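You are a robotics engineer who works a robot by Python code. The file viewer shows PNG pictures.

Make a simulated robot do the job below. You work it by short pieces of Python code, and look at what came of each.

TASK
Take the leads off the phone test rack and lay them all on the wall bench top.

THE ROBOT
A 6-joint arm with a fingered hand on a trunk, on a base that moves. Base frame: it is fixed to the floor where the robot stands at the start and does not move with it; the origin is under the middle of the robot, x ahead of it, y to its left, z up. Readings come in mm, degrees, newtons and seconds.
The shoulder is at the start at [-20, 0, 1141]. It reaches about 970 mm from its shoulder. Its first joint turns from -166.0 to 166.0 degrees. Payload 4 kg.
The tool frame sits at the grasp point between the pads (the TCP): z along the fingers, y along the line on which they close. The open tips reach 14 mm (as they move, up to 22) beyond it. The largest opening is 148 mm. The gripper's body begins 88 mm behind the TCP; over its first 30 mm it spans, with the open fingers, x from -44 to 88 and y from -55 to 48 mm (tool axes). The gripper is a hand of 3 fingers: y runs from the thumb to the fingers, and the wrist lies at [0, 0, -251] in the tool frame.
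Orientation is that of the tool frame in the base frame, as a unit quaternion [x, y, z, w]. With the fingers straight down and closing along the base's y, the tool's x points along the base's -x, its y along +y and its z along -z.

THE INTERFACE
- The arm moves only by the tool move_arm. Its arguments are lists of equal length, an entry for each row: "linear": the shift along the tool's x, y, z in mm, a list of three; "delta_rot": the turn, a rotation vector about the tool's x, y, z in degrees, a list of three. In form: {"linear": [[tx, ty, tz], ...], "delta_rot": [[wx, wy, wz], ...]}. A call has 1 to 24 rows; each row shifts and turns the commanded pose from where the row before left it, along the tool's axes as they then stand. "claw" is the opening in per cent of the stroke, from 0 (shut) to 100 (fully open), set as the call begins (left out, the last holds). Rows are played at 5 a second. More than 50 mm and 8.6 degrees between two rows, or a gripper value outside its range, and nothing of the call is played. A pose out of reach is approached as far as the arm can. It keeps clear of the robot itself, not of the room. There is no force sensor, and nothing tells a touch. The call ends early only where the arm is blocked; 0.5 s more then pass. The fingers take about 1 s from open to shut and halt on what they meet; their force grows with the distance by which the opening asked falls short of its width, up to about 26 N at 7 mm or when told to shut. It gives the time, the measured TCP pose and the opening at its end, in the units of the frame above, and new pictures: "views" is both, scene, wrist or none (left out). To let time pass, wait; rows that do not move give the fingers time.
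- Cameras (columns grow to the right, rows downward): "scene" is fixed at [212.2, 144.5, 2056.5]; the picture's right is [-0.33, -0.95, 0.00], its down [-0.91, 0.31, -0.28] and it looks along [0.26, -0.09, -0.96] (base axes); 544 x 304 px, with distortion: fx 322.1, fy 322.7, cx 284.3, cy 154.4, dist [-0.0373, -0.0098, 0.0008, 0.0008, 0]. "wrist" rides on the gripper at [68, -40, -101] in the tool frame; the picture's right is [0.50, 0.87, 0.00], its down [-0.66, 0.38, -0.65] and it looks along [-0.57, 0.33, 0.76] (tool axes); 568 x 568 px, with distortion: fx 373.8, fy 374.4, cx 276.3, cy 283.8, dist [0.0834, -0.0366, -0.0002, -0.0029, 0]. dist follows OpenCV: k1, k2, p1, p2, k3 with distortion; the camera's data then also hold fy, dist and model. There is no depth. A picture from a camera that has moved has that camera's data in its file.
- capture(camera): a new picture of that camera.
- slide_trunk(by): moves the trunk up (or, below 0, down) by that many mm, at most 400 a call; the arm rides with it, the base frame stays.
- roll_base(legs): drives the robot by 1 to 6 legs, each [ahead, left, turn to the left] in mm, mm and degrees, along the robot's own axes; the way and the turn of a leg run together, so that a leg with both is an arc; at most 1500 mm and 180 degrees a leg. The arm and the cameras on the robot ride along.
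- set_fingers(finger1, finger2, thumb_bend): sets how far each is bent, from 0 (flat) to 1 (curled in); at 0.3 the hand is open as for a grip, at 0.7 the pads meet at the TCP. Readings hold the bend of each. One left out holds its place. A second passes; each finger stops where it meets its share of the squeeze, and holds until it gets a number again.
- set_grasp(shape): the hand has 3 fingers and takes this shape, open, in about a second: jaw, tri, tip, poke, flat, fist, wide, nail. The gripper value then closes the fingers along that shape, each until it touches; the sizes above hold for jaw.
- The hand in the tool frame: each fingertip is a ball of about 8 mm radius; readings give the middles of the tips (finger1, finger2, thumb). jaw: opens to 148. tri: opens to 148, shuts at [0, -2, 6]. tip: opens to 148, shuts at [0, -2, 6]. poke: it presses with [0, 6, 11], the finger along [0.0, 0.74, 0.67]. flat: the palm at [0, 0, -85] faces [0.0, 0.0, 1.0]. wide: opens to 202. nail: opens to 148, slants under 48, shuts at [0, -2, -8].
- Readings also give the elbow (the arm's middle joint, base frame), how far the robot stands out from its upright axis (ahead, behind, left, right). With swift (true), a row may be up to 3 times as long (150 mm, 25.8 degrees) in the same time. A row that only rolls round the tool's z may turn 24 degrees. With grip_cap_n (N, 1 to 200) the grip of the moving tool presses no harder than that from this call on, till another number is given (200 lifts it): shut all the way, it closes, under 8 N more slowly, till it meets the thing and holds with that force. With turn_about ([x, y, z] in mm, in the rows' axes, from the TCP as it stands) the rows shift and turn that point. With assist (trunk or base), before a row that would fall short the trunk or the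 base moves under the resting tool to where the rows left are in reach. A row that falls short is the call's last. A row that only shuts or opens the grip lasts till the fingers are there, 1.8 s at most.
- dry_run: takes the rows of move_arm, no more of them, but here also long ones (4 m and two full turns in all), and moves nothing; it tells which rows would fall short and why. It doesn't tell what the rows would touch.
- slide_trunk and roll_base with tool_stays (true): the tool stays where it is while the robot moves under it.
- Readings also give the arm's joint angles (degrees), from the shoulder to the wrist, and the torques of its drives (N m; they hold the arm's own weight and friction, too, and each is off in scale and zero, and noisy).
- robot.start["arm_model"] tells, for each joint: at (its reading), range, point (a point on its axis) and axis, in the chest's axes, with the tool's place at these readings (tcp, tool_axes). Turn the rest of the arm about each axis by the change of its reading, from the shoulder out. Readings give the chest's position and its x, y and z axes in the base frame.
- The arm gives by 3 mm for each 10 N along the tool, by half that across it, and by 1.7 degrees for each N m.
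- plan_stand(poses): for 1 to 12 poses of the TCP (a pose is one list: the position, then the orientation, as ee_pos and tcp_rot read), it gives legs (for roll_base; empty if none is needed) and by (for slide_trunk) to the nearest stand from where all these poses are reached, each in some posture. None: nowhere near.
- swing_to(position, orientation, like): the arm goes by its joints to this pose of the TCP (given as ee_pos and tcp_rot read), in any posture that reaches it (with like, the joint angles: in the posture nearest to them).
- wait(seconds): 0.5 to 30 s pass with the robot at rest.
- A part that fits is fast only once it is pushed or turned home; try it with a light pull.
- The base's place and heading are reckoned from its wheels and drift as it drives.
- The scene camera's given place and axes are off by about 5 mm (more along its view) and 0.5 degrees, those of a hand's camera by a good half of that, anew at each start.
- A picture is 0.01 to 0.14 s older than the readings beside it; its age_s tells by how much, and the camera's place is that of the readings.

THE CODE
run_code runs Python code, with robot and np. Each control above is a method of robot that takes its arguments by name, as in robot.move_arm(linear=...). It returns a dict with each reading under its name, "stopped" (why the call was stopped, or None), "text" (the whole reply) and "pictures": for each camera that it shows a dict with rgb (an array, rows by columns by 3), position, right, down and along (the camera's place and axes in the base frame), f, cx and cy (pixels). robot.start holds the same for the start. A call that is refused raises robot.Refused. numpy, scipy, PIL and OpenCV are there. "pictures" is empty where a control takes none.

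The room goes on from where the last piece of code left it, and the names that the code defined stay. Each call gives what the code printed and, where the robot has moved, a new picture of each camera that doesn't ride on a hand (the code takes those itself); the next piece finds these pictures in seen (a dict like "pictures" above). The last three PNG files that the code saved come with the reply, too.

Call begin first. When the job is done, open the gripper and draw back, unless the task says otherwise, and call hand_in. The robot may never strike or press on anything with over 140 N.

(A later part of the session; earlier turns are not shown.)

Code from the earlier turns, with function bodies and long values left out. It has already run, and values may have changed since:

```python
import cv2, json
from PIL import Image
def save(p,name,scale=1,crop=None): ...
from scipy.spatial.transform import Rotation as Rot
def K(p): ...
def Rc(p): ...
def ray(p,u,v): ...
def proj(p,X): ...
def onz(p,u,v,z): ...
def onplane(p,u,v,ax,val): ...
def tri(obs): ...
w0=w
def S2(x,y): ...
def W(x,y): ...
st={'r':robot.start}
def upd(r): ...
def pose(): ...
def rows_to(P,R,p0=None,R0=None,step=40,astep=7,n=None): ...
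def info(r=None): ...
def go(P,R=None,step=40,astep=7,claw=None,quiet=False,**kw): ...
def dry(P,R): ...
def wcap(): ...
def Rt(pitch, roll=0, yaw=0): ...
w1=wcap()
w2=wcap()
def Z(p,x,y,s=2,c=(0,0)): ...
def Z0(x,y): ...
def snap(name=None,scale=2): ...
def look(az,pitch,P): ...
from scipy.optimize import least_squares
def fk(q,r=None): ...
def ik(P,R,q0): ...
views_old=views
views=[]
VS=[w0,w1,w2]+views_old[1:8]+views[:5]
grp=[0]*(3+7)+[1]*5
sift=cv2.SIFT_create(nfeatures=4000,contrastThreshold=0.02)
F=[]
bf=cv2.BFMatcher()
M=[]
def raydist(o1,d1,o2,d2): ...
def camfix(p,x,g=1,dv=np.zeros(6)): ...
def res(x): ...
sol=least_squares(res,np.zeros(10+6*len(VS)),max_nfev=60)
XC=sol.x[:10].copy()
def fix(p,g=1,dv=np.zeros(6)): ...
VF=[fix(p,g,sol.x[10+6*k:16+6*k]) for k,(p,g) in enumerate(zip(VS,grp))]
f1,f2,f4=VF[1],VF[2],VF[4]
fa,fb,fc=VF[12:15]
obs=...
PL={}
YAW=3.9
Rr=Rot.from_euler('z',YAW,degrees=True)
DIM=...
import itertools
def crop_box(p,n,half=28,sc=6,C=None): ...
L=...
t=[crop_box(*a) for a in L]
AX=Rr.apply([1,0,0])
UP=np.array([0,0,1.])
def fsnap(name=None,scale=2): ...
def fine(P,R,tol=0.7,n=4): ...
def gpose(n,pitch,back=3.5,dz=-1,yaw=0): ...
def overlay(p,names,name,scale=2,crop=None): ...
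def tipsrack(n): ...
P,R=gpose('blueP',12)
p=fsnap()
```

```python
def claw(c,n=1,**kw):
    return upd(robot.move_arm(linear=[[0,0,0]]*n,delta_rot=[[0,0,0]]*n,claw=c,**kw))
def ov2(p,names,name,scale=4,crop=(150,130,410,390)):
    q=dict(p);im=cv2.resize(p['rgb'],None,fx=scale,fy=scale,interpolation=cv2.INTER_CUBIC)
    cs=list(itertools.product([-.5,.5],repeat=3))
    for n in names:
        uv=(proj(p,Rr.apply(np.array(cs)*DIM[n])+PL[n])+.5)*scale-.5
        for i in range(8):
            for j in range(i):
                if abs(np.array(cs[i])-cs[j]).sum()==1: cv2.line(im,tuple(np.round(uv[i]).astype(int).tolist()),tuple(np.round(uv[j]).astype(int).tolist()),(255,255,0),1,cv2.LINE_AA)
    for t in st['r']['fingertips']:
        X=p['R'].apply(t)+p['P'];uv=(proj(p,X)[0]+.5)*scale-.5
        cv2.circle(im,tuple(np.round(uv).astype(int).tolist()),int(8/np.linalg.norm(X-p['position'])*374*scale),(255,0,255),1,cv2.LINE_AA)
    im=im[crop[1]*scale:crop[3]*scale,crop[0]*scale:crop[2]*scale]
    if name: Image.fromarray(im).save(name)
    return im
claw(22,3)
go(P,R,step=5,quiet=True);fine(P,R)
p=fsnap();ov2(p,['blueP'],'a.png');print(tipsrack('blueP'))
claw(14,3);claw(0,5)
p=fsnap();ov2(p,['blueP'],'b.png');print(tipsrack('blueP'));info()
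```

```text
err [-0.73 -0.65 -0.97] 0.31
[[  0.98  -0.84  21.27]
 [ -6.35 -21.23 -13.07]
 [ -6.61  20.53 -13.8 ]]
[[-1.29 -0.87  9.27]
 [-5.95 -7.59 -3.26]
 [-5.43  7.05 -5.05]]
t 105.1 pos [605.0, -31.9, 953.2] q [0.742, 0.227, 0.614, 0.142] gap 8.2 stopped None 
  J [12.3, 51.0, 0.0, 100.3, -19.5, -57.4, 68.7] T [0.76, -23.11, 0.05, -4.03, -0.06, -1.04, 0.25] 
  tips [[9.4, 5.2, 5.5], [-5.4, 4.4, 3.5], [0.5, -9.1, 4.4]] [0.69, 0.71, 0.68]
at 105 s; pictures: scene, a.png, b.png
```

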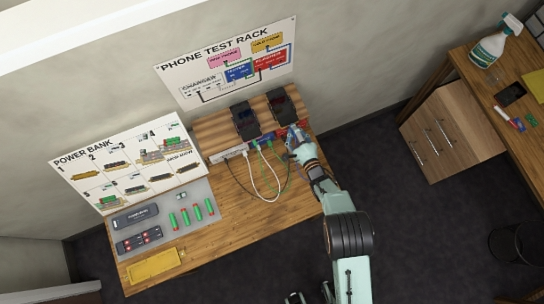

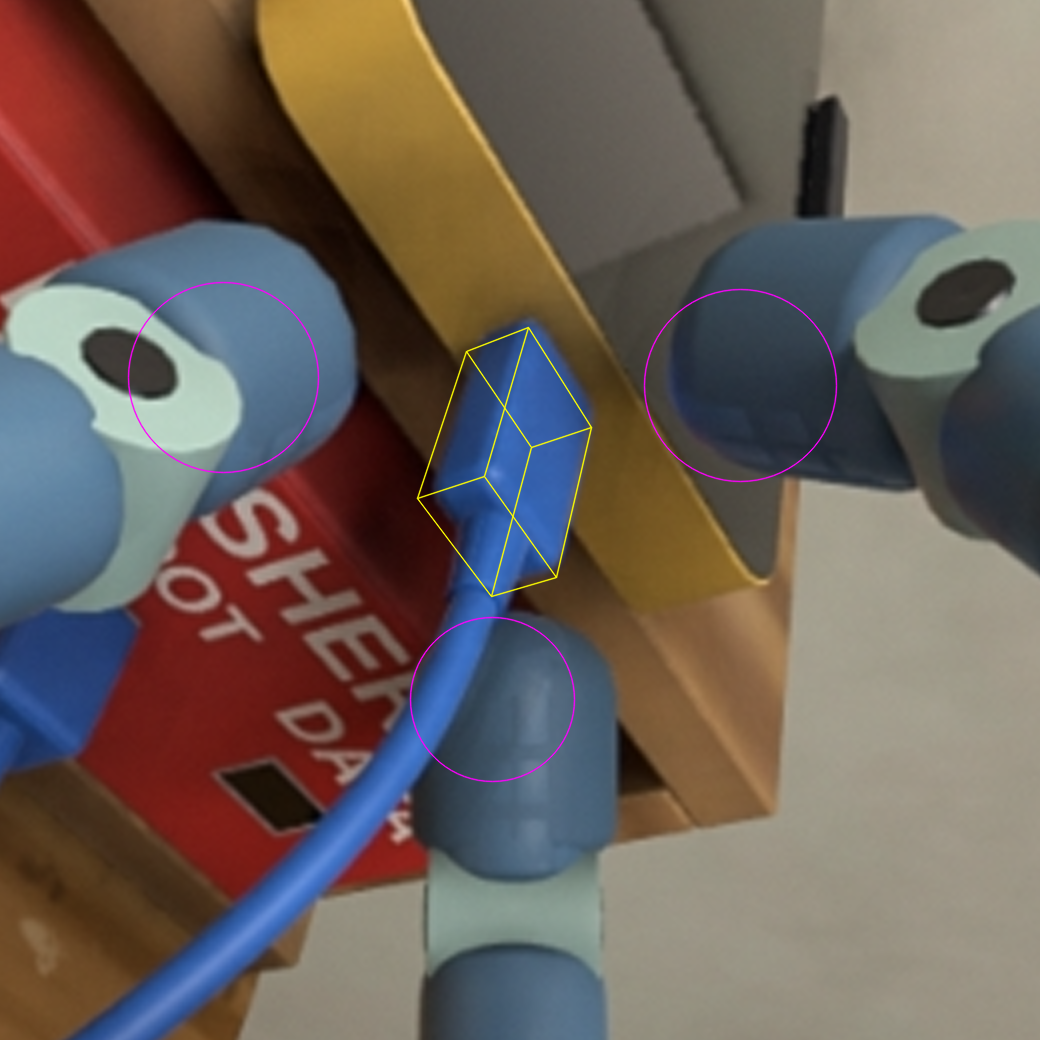

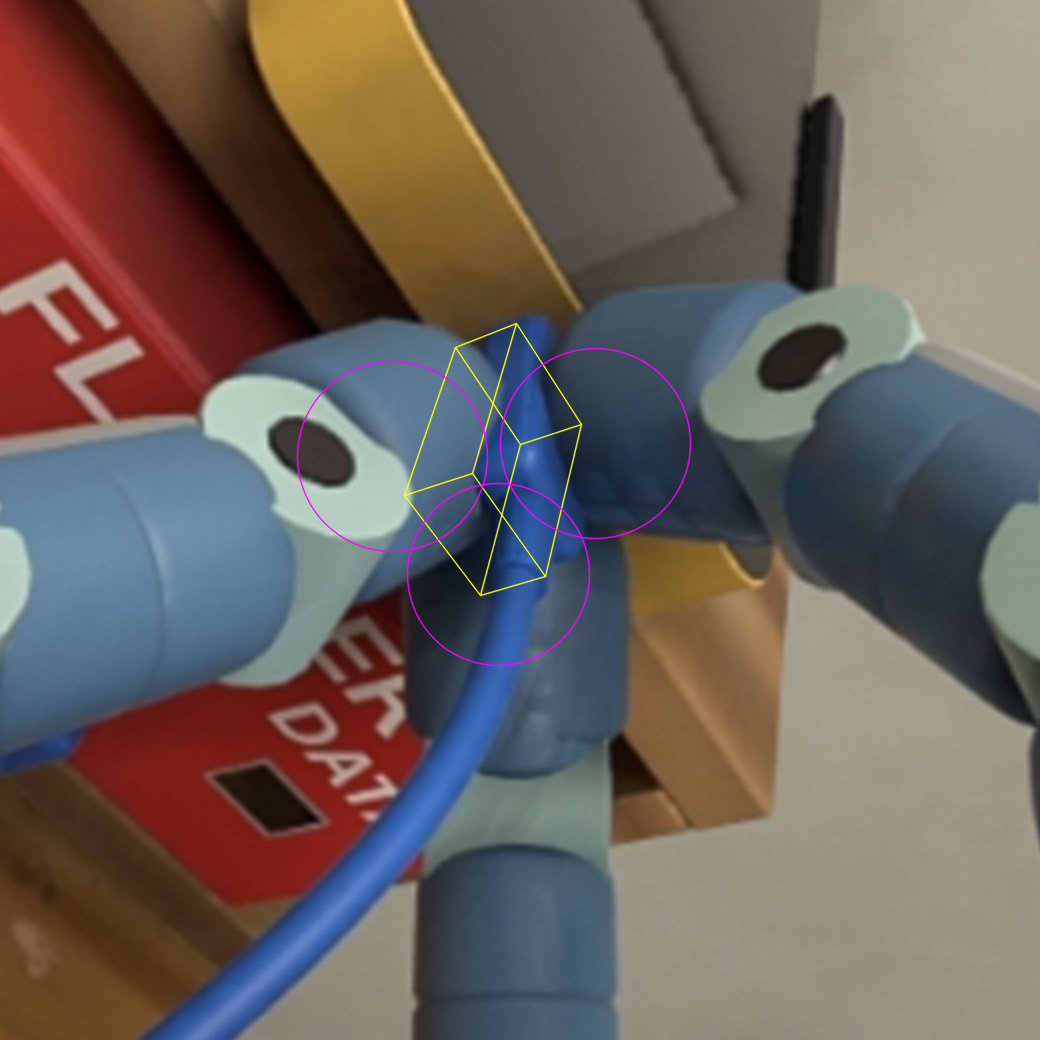

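```python
OFF=2.3*np.array([0.5,0.866,0])
def gpose(n,pitch,back=3.0,dz=-0.5,yaw=0):
    R=Rt(pitch,150,YAW+yaw)
    return PL[n]-back*AX+dz*UP-R.apply(np.array([0,0,6])+OFF),R
def rel(d,step=2,**kw):
    p,R=pose();n=int(max(1,np.ceil(np.linalg.norm(d)/step)));v=(R.inv().apply(d)/n).tolist()
    for i in range(0,n,24):
        m=min(24,n-i);r=upd(robot.move_arm(linear=[v]*m,delta_rot=[[0,0,0]]*m,**kw))
        if r['stopped']: print('STOPPED',r['stopped']);break
    return r
rel(-R.apply(OFF)*0.8)
ims=[ov2(fsnap(),['blueP'],None,2)];info()
for k in range(3):
    rel(-6*AX,1.5);ims.append(ov2(fsnap(),['blueP'],None,2));info()
save(np.vstack([np.hstack(ims[:2]),np.hstack(ims[2:])]),'a.png',1.2)
```

```text
t 106.1 pos [604.9, -31.4, 952.9] q [0.742, 0.226, 0.615, 0.143] gap 8.3 stopped None 
  J [12.2, 51.1, 0.0, 100.3, -19.2, -57.6, 68.5] T [-0.19, -21.77, -0.01, -3.28, -0.33, -0.79, 0.24] 
  tips [[9.5, 5.1, 4.6], [-5.4, 4.4, 3.5], [0.5, -9.1, 4.4]] [0.69, 0.71, 0.68]
t 107.9 pos [603.3, -31.6, 952.5] q [0.741, 0.227, 0.615, 0.143] gap 7.8 stopped None 
  J [12.3, 50.8, 0.0, 101.1, -19.2, -58.2, 68.3] T [1.53, -20.56, -0.08, -0.27, -0.33, -0.31, 0.2] 
  tips [[10.6, 4.9, 5.8], [-3.0, 5.5, 2.4], [0.5, -9.1, 4.4]] [0.69, 0.72, 0.68]
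t 109.7 pos [589.5, -31.9, 951.8] q [0.743, 0.228, 0.613, 0.141] gap 0.1 stopped None 
  J [12.6, 50.2, 0.0, 103.1, -19.5, -59.2, 68.2] T [1.37, -22.43, -0.18, -4.83, 0.21, -1.07, 0.17] 
  tips [[5.5, 5.8, 8.5], [-4.7, 1.1, 8.0], [-0.4, -7.3, 8.3]] [0.68, 0.7, 0.7]
t 111.5 pos [585.0, -32.2, 951.7] q [0.743, 0.228, 0.613, 0.141] gap 0.1 stopped None 
  J [12.8, 50.0, 0.0, 104.2, -19.6, -60.1, 68.0] T [1.35, -22.51, 0.04, -4.85, 0.21, -1.1, 0.15] 
  tips [[4.1, 4.6, 8.7], [-3.3, -0.4, 7.4], [-0.4, -5.2, 6.9]] [0.7, 0.71, 0.7]
at 112 s; pictures: scene, a.png
```

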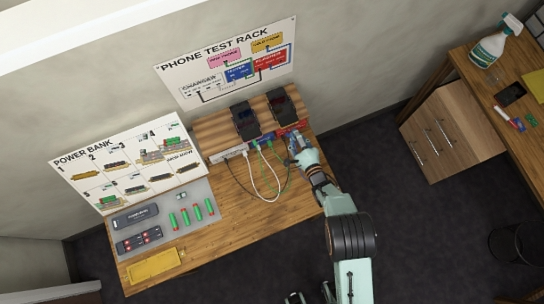

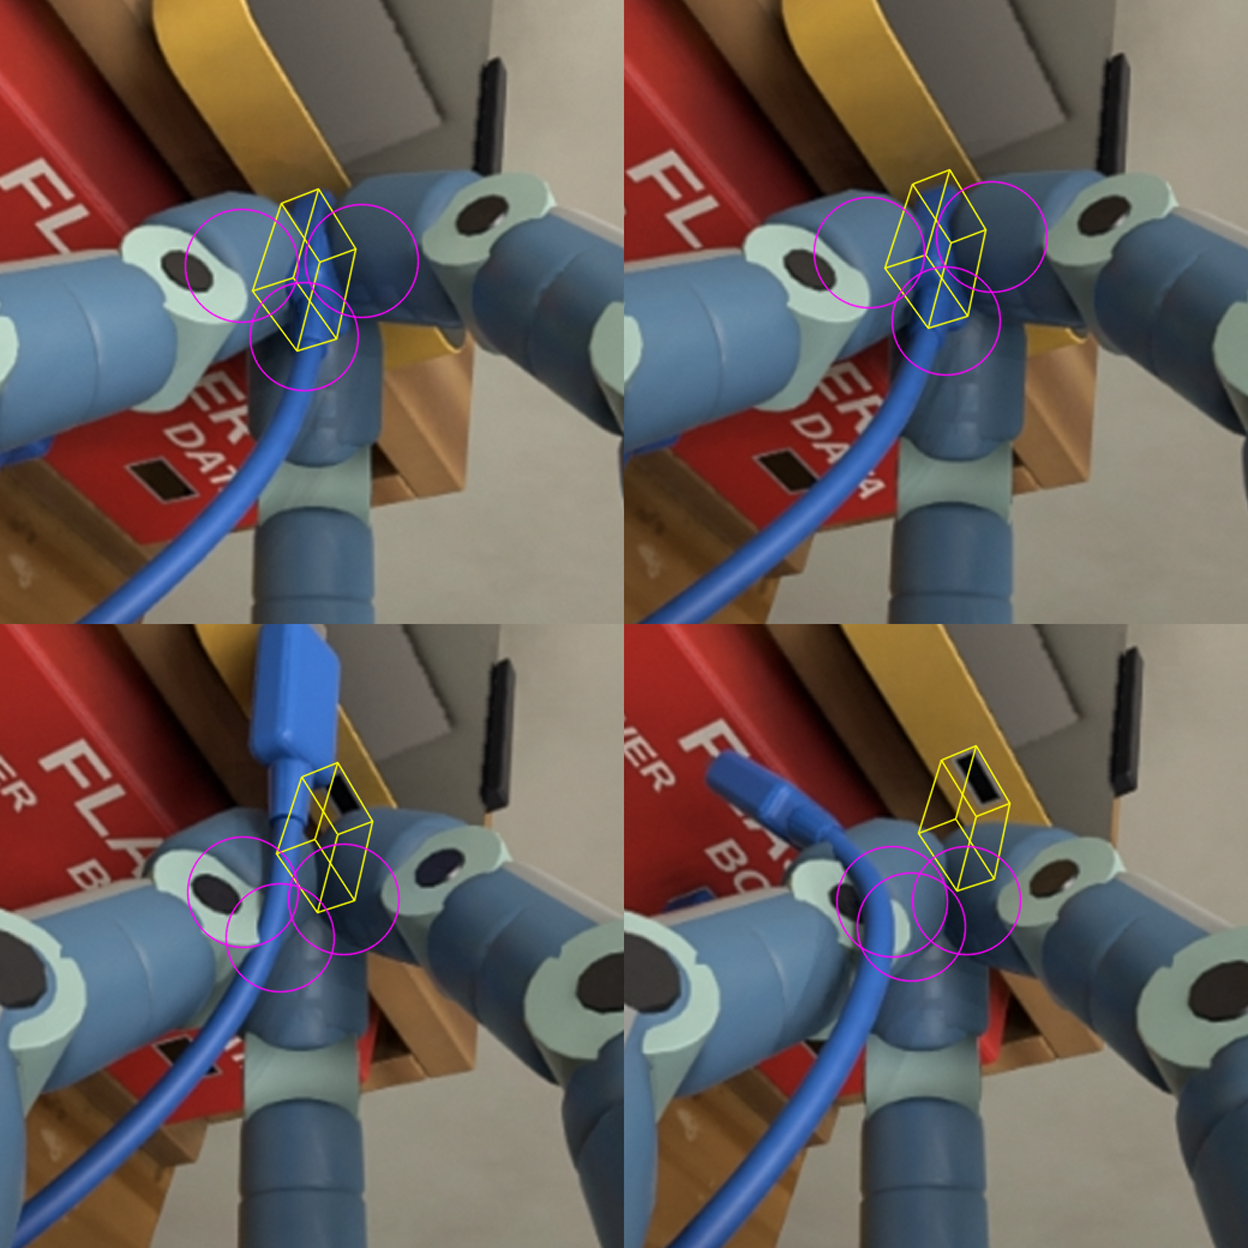

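```python
p=fsnap('a.png')
def scene(name='s.png',crop=(170,70,370,240),sc=6):
    s=robot.capture(camera='scene')['pictures']['scene'];save(s,name,sc,crop);return s
scene()
# bench corners
print(onz(VF[0],*W(523,69)[1:],850.5), onz(f1,*Z(f1,470,0)[1:],850.5), onz(f1,*Z(f1,530,490)[1:],850.5), onz(VF[0],*W(760,204)[1:],850.5))
print('mat',onz(f4,*Z(f4,1027,679)[1:],850.5),onz(f4,*Z(f4,695,625)[1:],850.5),'stand',onz(f4,*Z(f4,677,611)[1:],853),tri([Z(f4,677,611),Z(f2,893,458),Z(fc,100,106)]))
```

```text
[ 308.13 -145.16  850.5 ] [ 357.89 -141.44  850.5 ] [ 623.03 -120.75  850.5 ] [286.73  92.1  850.5 ]
mat [396.43 314.71 850.5 ] [568.38 327.51 850.5 ] stand [577.41 314.93 853.  ] (array([576.66, 312.5 , 855.24]), array([0.53, 0.31, 0.76]))
at 115 s; pictures: scene, a.png, s.png
```

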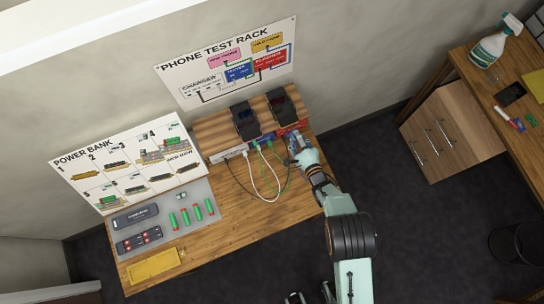

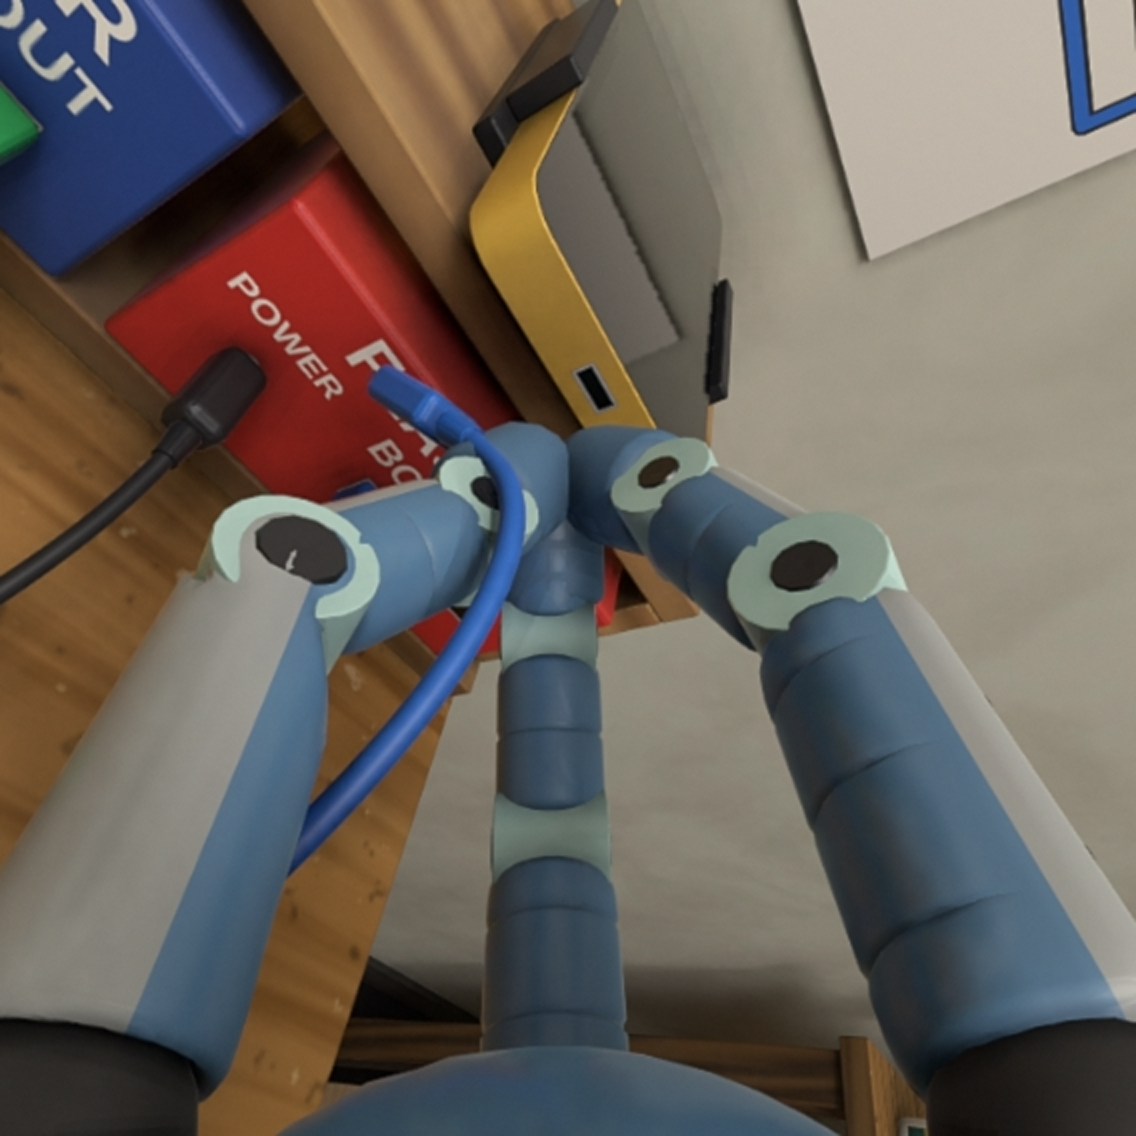

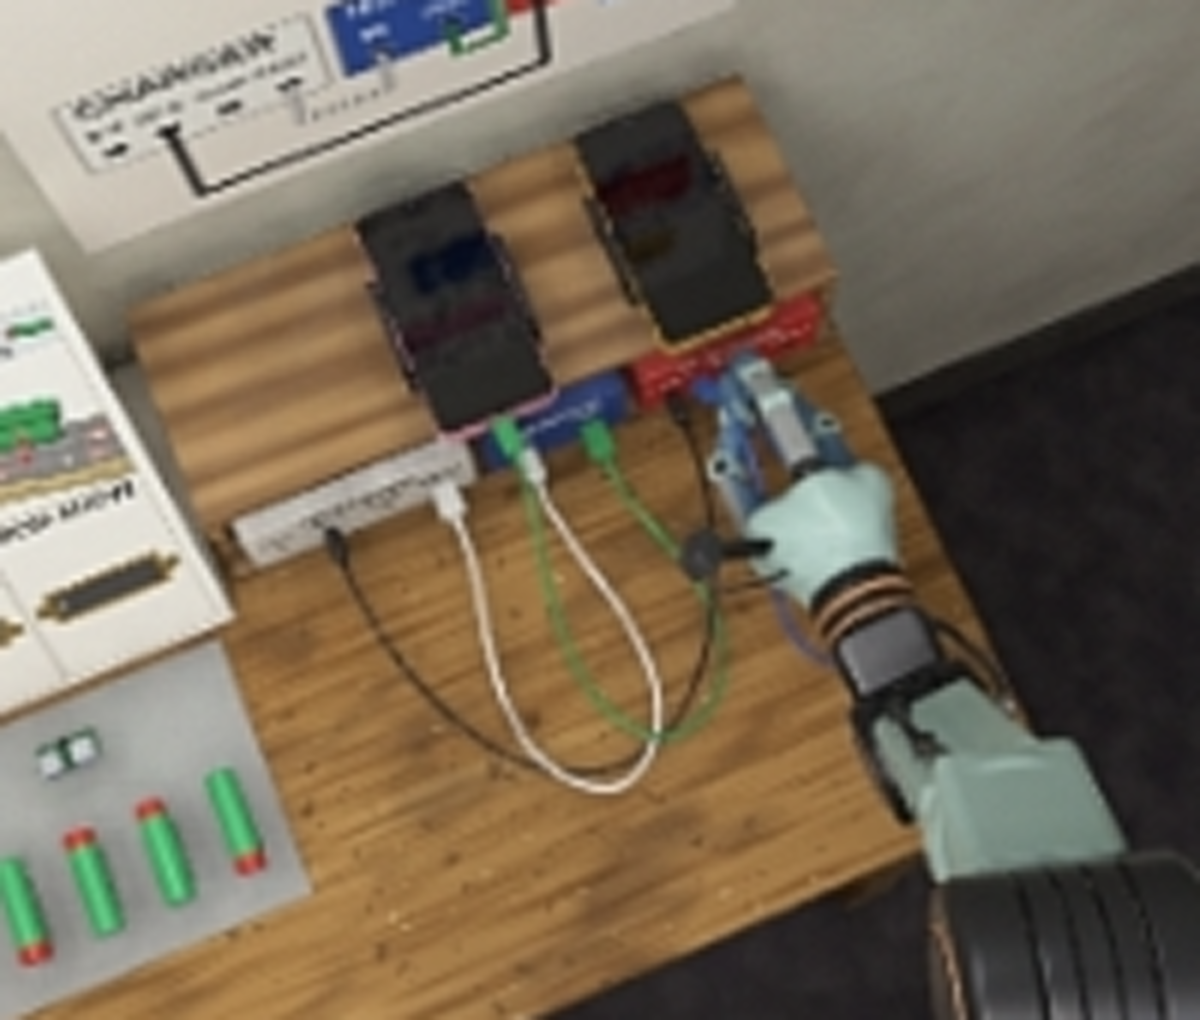

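```python
go([555,-33,935],Rt(20,150,YAW),step=6,astep=2,quiet=True)
p=fsnap('a.png',1.5)
go([525,-35,892],Rt(30,150,YAW),step=6,astep=2)
p=fsnap('b.png',1.5);scene()
```

```text
t 121.5 pos [525.2, -33.0, 892.5] q [0.827, 0.252, 0.49, 0.114] gap 0.1 stopped None 
  J [13.5, 46.3, 0.0, 111.5, -22.1, -45.9, 68.2] T [0.94, -21.67, 0.12, -4.19, 0.25, -1.02, 0.13] 
  tips [[4.1, 4.6, 8.7], [-3.3, -0.4, 7.4], [-0.4, -5.2, 6.9]] [0.7, 0.71, 0.7]
at 123 s; pictures: scene, a.png, b.png, s.png
```

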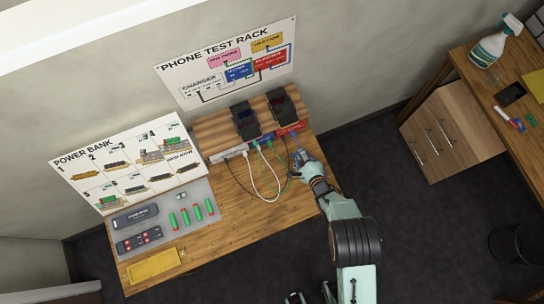

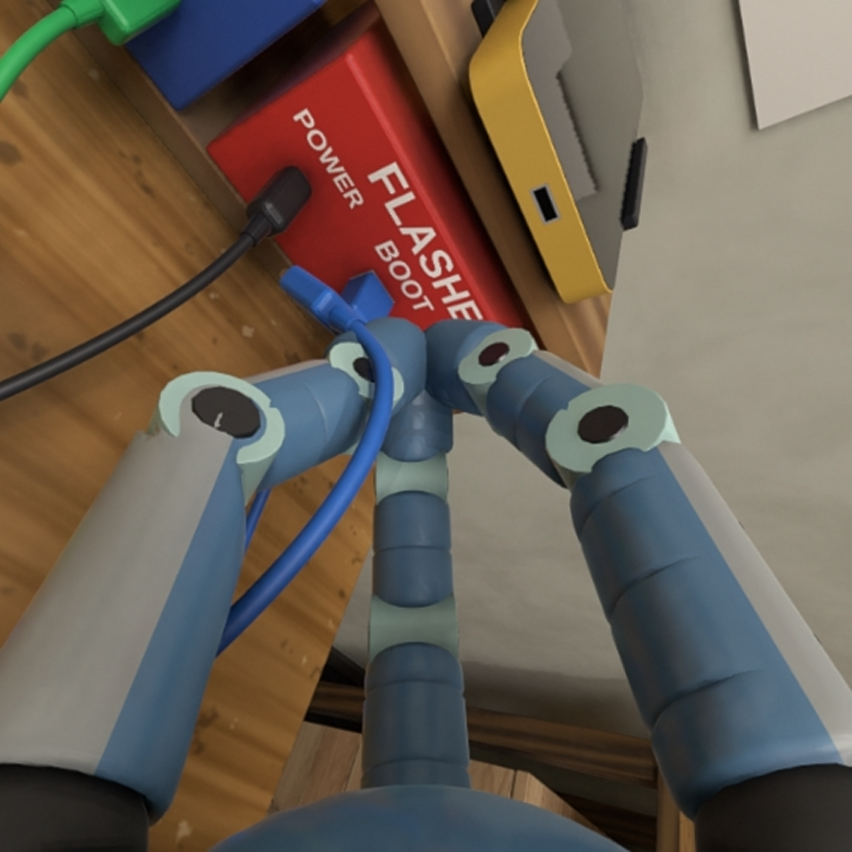

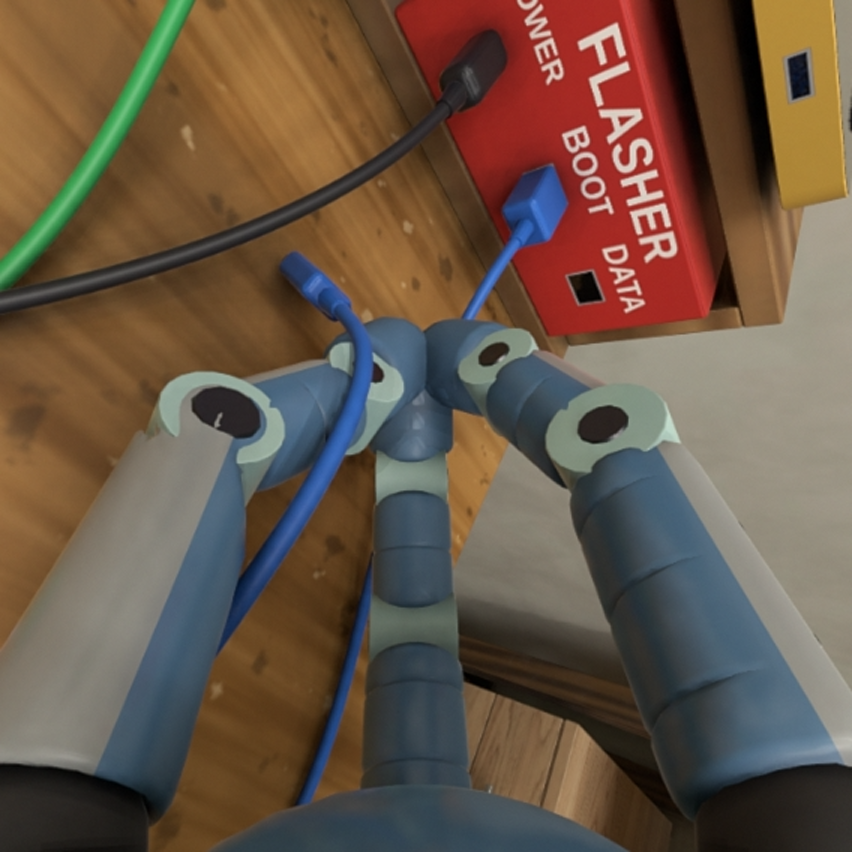

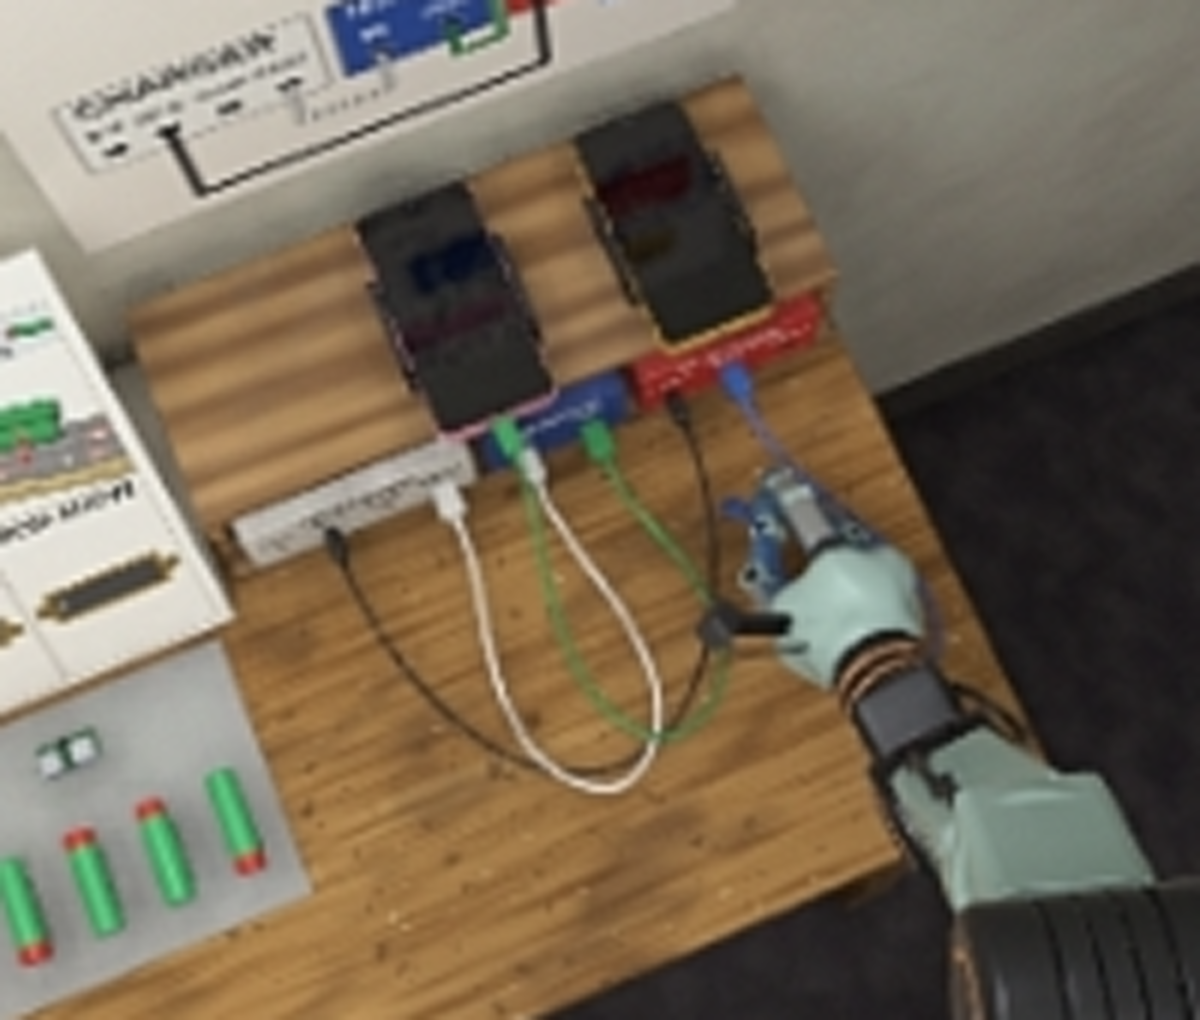

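```python
go([515,-38,880],Rt(42,150,YAW),step=5,astep=2,quiet=True)
claw(35,5)
p=fsnap('a.png',1.5)
go([500,-25,885],Rt(48,150,YAW),step=4,astep=2)
p=fsnap('b.png',1.5);scene()
```

```text
t 130.3 pos [499.6, -24.4, 883.5] q [0.893, 0.274, 0.348, 0.079] gap 52.1 stopped None 
  J [11.9, 40.0, 0.0, 109.5, -35.8, -20.5, 82.9] T [1.5, -20.38, 0.1, -5.34, 0.14, -0.56, 0.19] 
  tips [[29.8, 15.7, 6.2], [-29.6, 17.1, 6.4], [-0.2, -34.2, 6.3]] [0.56, 0.56, 0.56]
at 131 s; pictures: scene, a.png, b.png, s.png
```

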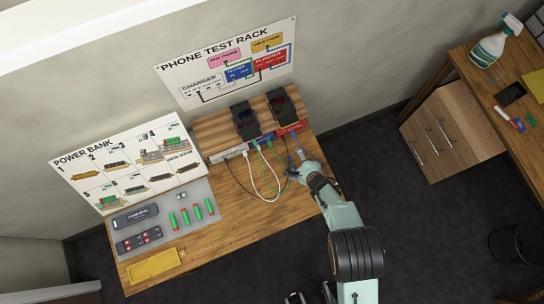

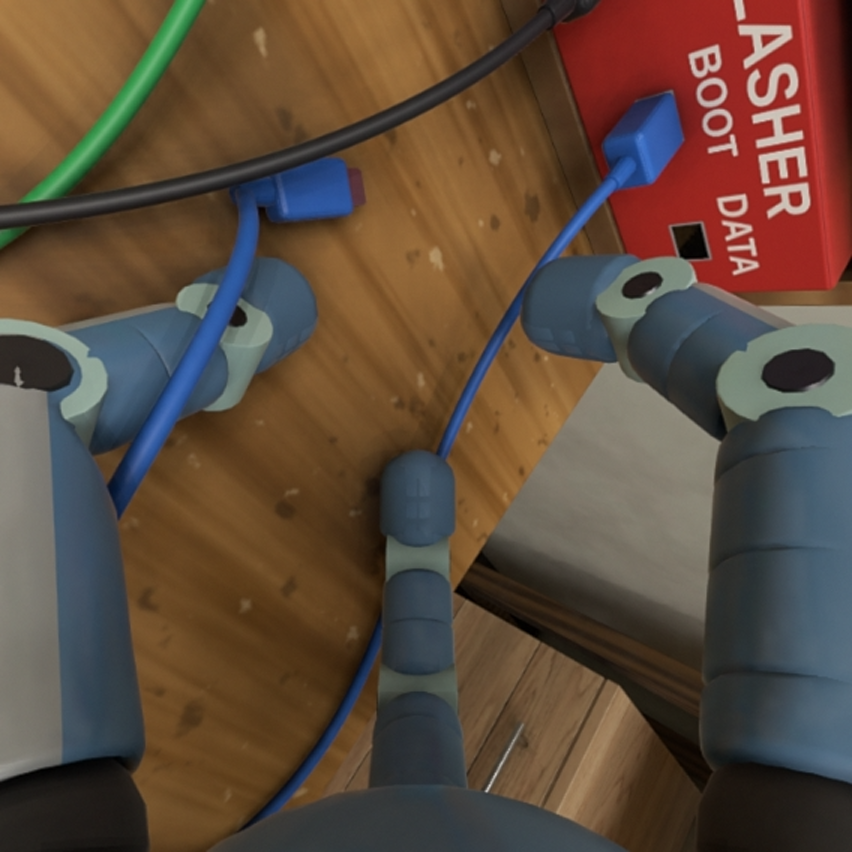

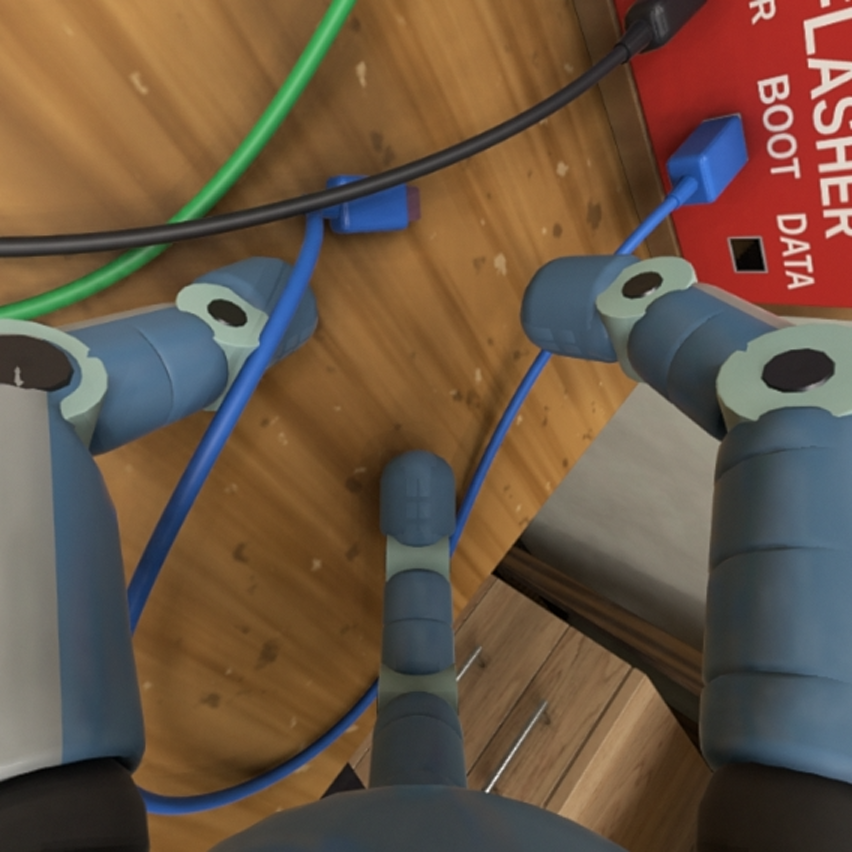

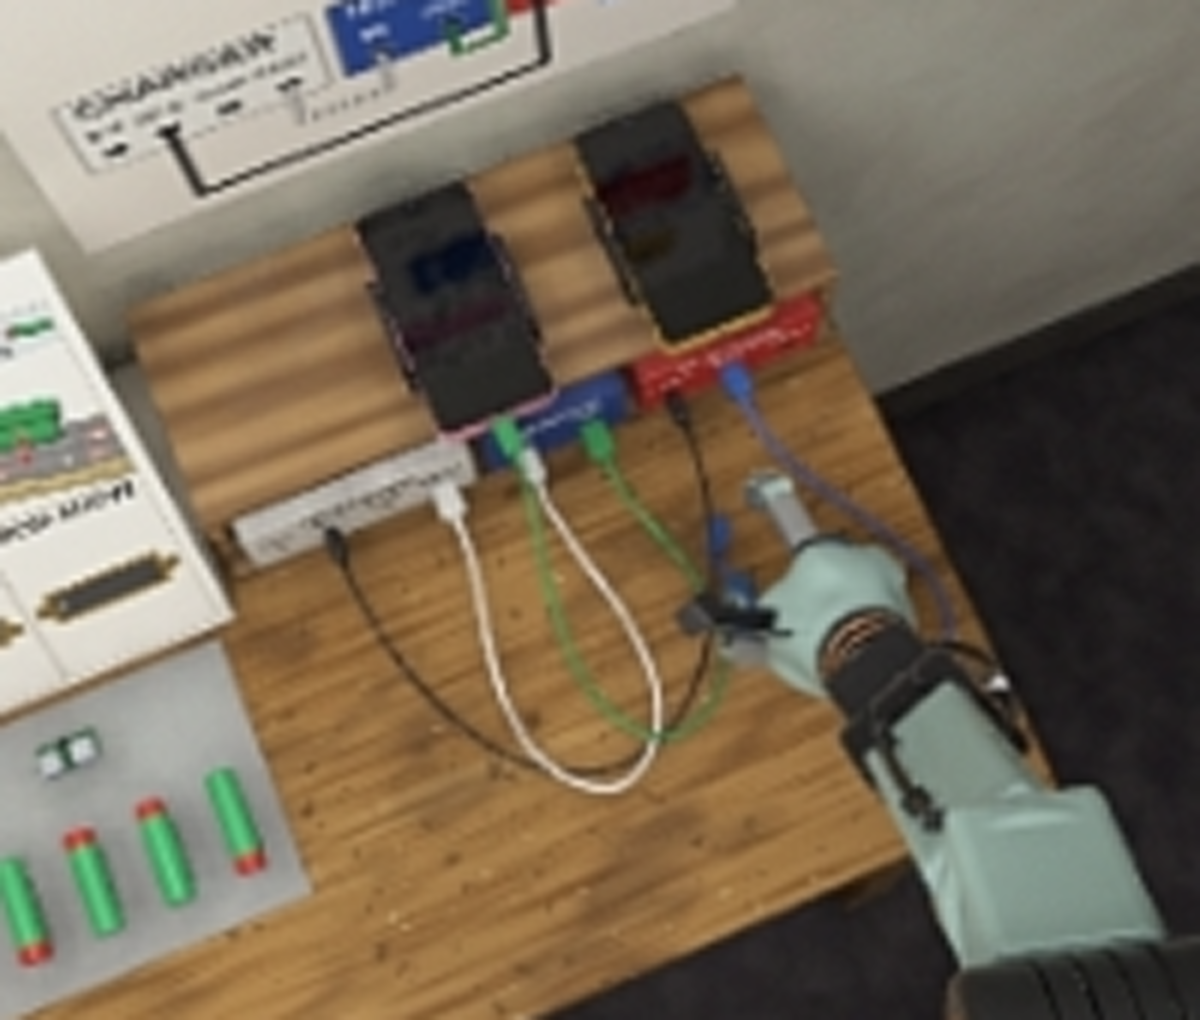

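```python
go([482,-12,888],Rt(48,150,YAW),step=4,astep=2,quiet=True)
p=fsnap('a.png',1.5)
go([465,-5,905],Rt(45,150,YAW),step=4,astep=2)
p=fsnap('b.png',1.5)
```

```text
t 134.5 pos [466.2, -5.5, 905.7] q [0.884, 0.268, 0.373, 0.088] gap 52.1 stopped None 
  J [10.4, 35.0, 0.0, 119.3, -24.2, -27.2, 72.5] T [1.54, -19.29, 0.23, -4.32, 0.08, -0.8, 0.23] 
  tips [[29.8, 15.7, 6.2], [-29.6, 17.1, 6.4], [-0.2, -34.2, 6.3]] [0.56, 0.56, 0.56]
at 135 s; pictures: scene, a.png, b.png
```

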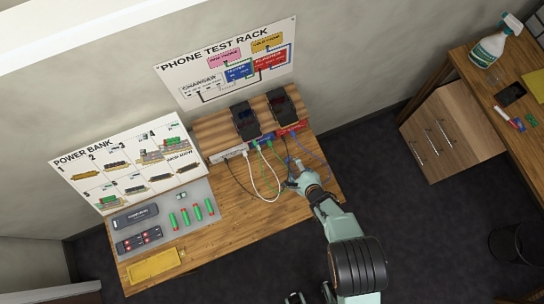

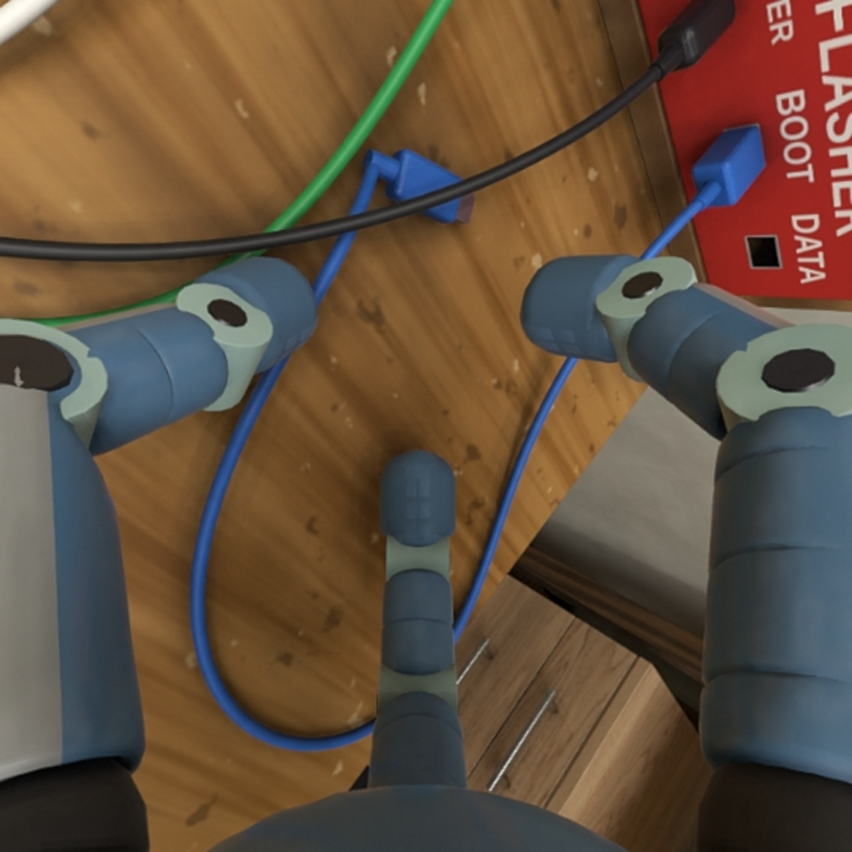

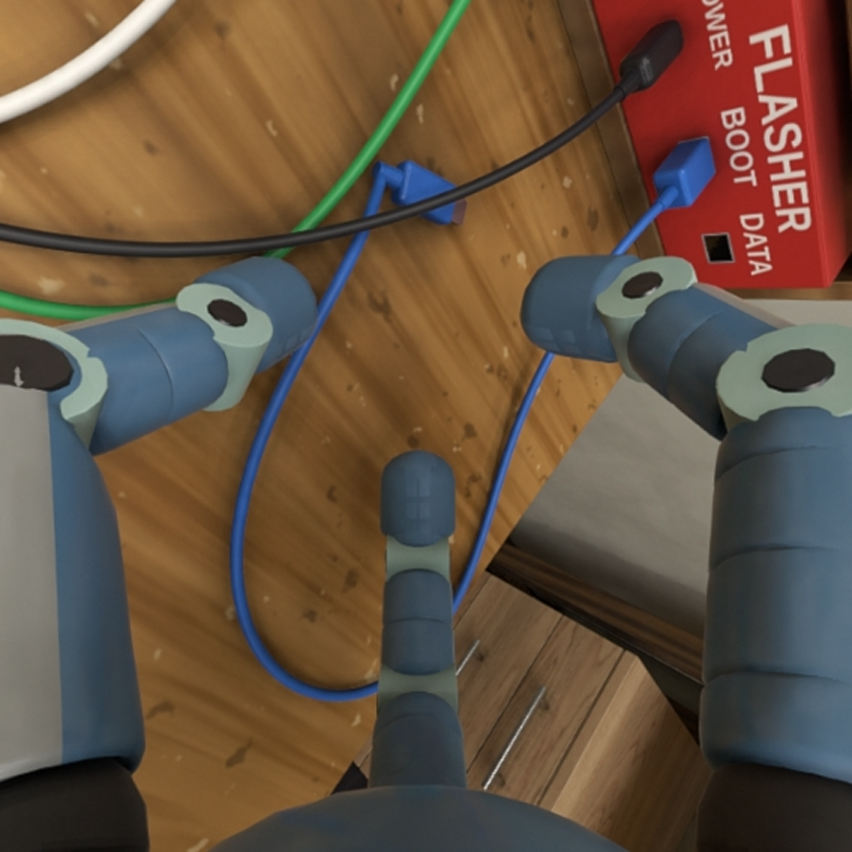

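```python
go([470,-10,1000],Rt(35,150,YAW),step=20,quiet=True)
p=fsnap('a.png',1.5);scene()
for v in views[2:]:
    print(v['R'].inv().apply(v['position']-v['P']),v['R'].inv().apply(v['right']).round(4)*100,proj(v,v['P']+v['R'].apply([0,0,6]))[0],proj(fix(v),v['P']+v['R'].apply([0,0,6]))[0])
```

```text
[ 68.41 -38.53 -99.42] [49.82 86.7  -0.04] [274.22 255.51] [272.29 254.34]
[  67.05  -36.7  -100.84] [50.05 86.58 -0.09] [270.93 248.91] [268.93 247.57]
[  68.58  -37.91 -101.09] [50.24 86.46  0.1 ] [271.86 254.43] [269.89 253.23]
[ 68.18 -38.98 -99.94] [49.95 86.63  0.07] [275.68 255.51] [273.78 254.34]
[  69.11  -38.55 -100.15] [49.9  86.66 -0.09] [272.95 256.62] [271.   255.48]
[  68.29  -38.05 -100.3 ] [50.12 86.53  0.07] [272.8 254.2] [270.84 252.99]
[  67.48  -38.52 -101.86] [50.05 86.57 -0.04] [274.94 251.14] [273.05 249.87]
[  66.67  -38.57 -103.81] [49.97 86.61 -0.05] [276.37 245.87] [274.54 244.5 ]
[ 68.   -37.59 -99.81] [49.99 86.6  -0.07] [271.98 254.33] [269.99 253.12]
[  67.52  -39.24 -100.79] [49.99 86.59 -0.05] [276.78 253.29] [274.92 252.08]
[  67.44  -39.29 -100.77] [49.99 86.59 -0.05] [277.02 253.22] [275.17 252.  ]
[  67.11  -39.21 -100.88] [49.86 86.68 -0.07] [277.56 252.8 ] [275.72 251.58]
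[  66.68  -37.96 -100.68] [50.06 86.57 -0.12] [274.45 249.44] [272.53 248.12]
[  67.9   -37.6  -100.53] [50.13 86.53  0.14] [272.42 252.29] [270.46 251.03]
[  66.73  -37.63 -101.38] [49.94 86.64 -0.09] [273.96 248.68] [272.04 247.35]
[  67.72  -37.75 -100.51] [50.01 86.6  -0.18] [272.41 252.66] [270.44 251.41]
[ 67.59 -38.87 -99.95] [50.08 86.56  0.13] [276.1 254.7] [274.22 253.51]
[  67.32  -37.18 -102.48] [50.06 86.56  0.15] [272.47 248.76] [270.53 247.44]
at 137 s; pictures: scene, a.png, s.png
```

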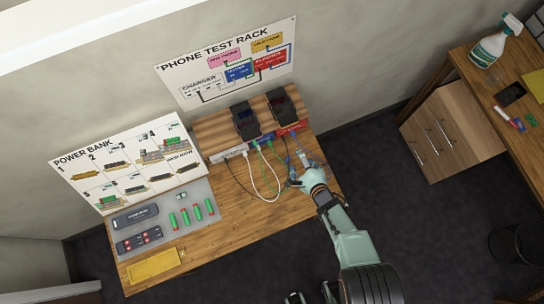

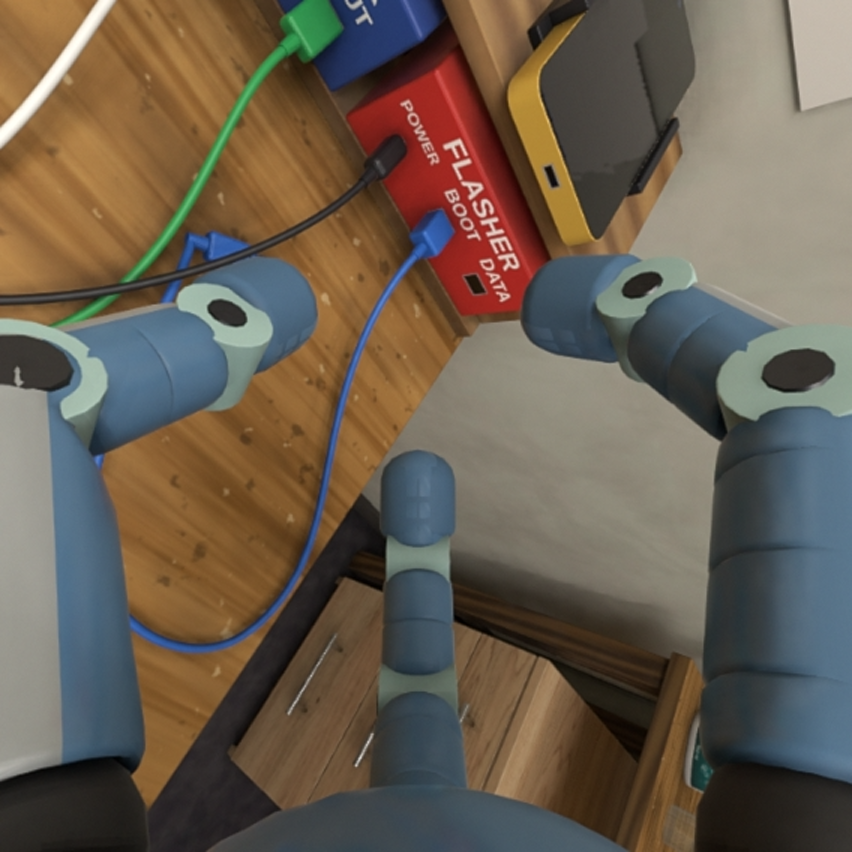

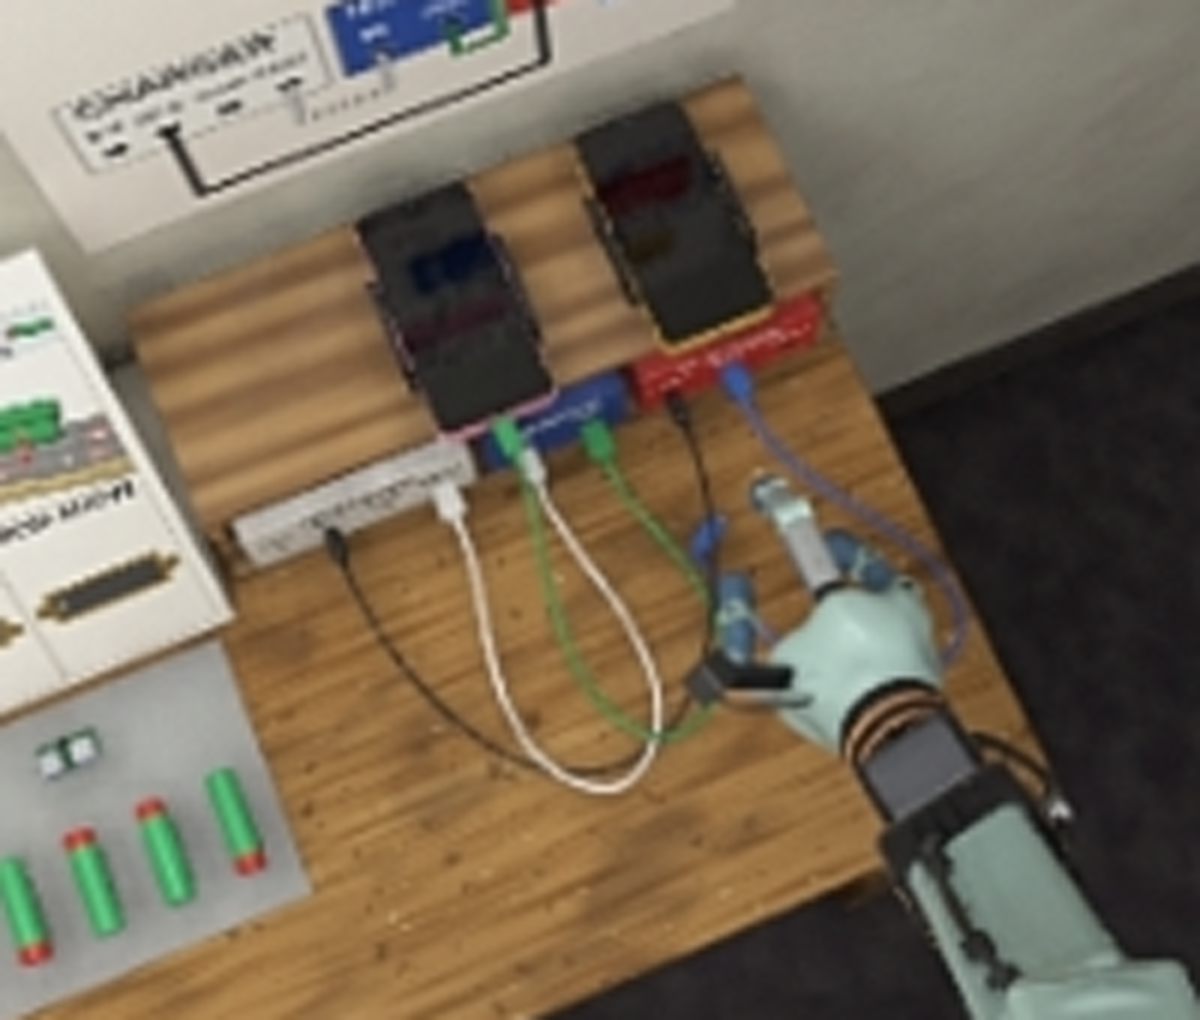

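```python
CT=np.mean([v['R'].inv().apply(fix(v)['position']-v['P']) for v in views[2:]],axis=0)
RCT=Rot.concatenate([v['R'].inv()*Rot.from_matrix(Rc(fix(v)).T) for v in views[2:]]).mean()
def cpose(p):
    R=Rot.from_matrix(Rc(p).T)*RCT.inv()
    return p['position']-R.apply(CT)+R.apply(OFF),R   # true hand pose by the camera
def fsnap(name=None,scale=2):
    p=fix(snap());p['P'],p['R']=cpose(p)
    if name: save(p,name,scale)
    return p
def shift(p0,R0,P,R,step=10,astep=3,**kw):
    lin,rot=rows_to(P,R,p0,R0,step=step,astep=astep)
    for i in range(0,len(lin),24):
        r=upd(robot.move_arm(linear=lin[i:i+24],delta_rot=rot[i:i+24],**kw))
        if r['stopped']: print('STOPPED',r['stopped']);return False
    return True
def fine(P,R,tol=0.5,n=5,step=4):
    for i in range(n+1):
        p=fsnap();e=np.linalg.norm(p['P']-P);a=np.degrees((p['R'].inv()*R).magnitude())
        if (e<tol and a<0.6) or i==n: break
        if not shift(p['P'],p['R'],P,R,step=step): break
    print('err',Rr.inv().apply(p['P']-P),a.round(2),i);return p
def tipsrack(n,p): return Rr.inv().apply(p['R'].apply(st['r']['fingertips'])+p['P']-PL[n])
D1=np.array([0.866,0.5,0])
def ppose(n,pitch=10,back=2.5,dz=0,Rb=7.5):
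    R=Rt(pitch,150,YAW);r=(DIM[n][1]/2+Rb-0.8)/0.866
    return PL[n]-back*AX+dz*UP-R.apply(np.array([0,0,6])-0.5*r*D1),R
def fing(**k): return upd(robot.set_fingers(**k))
P,R=ppose('blueF')
go(P-45*AX+60*UP,R,step=20,astep=4,quiet=True)
fing(finger1=0.68,finger2=0.59,thumb_bend=0.59);info()
go(P-22*AX+25*UP,R,step=10,quiet=True)
p=fine(P-14*AX,R)
overlay(p,['blueF','blackF'],'a.png');print(tipsrack('blueF',p));info();scene()
```

```text
t 139.8 pos [561.7, -41.3, 955.8] q [0.734, 0.227, 0.624, 0.143] gap 20.9 stopped None 
  J [14.7, 48.8, 0.0, 108.5, -21.0, -64.9, 67.4] T [1.33, -22.26, 0.09, -4.33, 0.2, -1.05, 0.17] 
  tips [[11.4, 5.6, 5.9], [-24.6, 13.4, 6.1], [-0.2, -27.6, 6.0]] [0.67, 0.59, 0.59]
err [0.14 0.94 0.69] 0.61 5
[[-13.77   0.71  20.44]
 [-17.32 -22.88  -5.5 ]
 [-17.11  24.82  -4.53]]
t 148.3 pos [594.4, -35.8, 894.8] q [0.732, 0.22, 0.629, 0.145] gap 19.8 stopped None 
  J [12.7, 59.6, 0.0, 97.7, -18.2, -65.3, 66.8] T [1.1, -23.61, -0.21, -4.45, 0.21, -1.04, 0.17] 
  tips [[9.8, 5.8, 5.2], [-24.6, 13.4, 6.1], [-0.2, -27.6, 6.0]] [0.68, 0.59, 0.59]
at 148 s; pictures: scene, a.png, s.png
```

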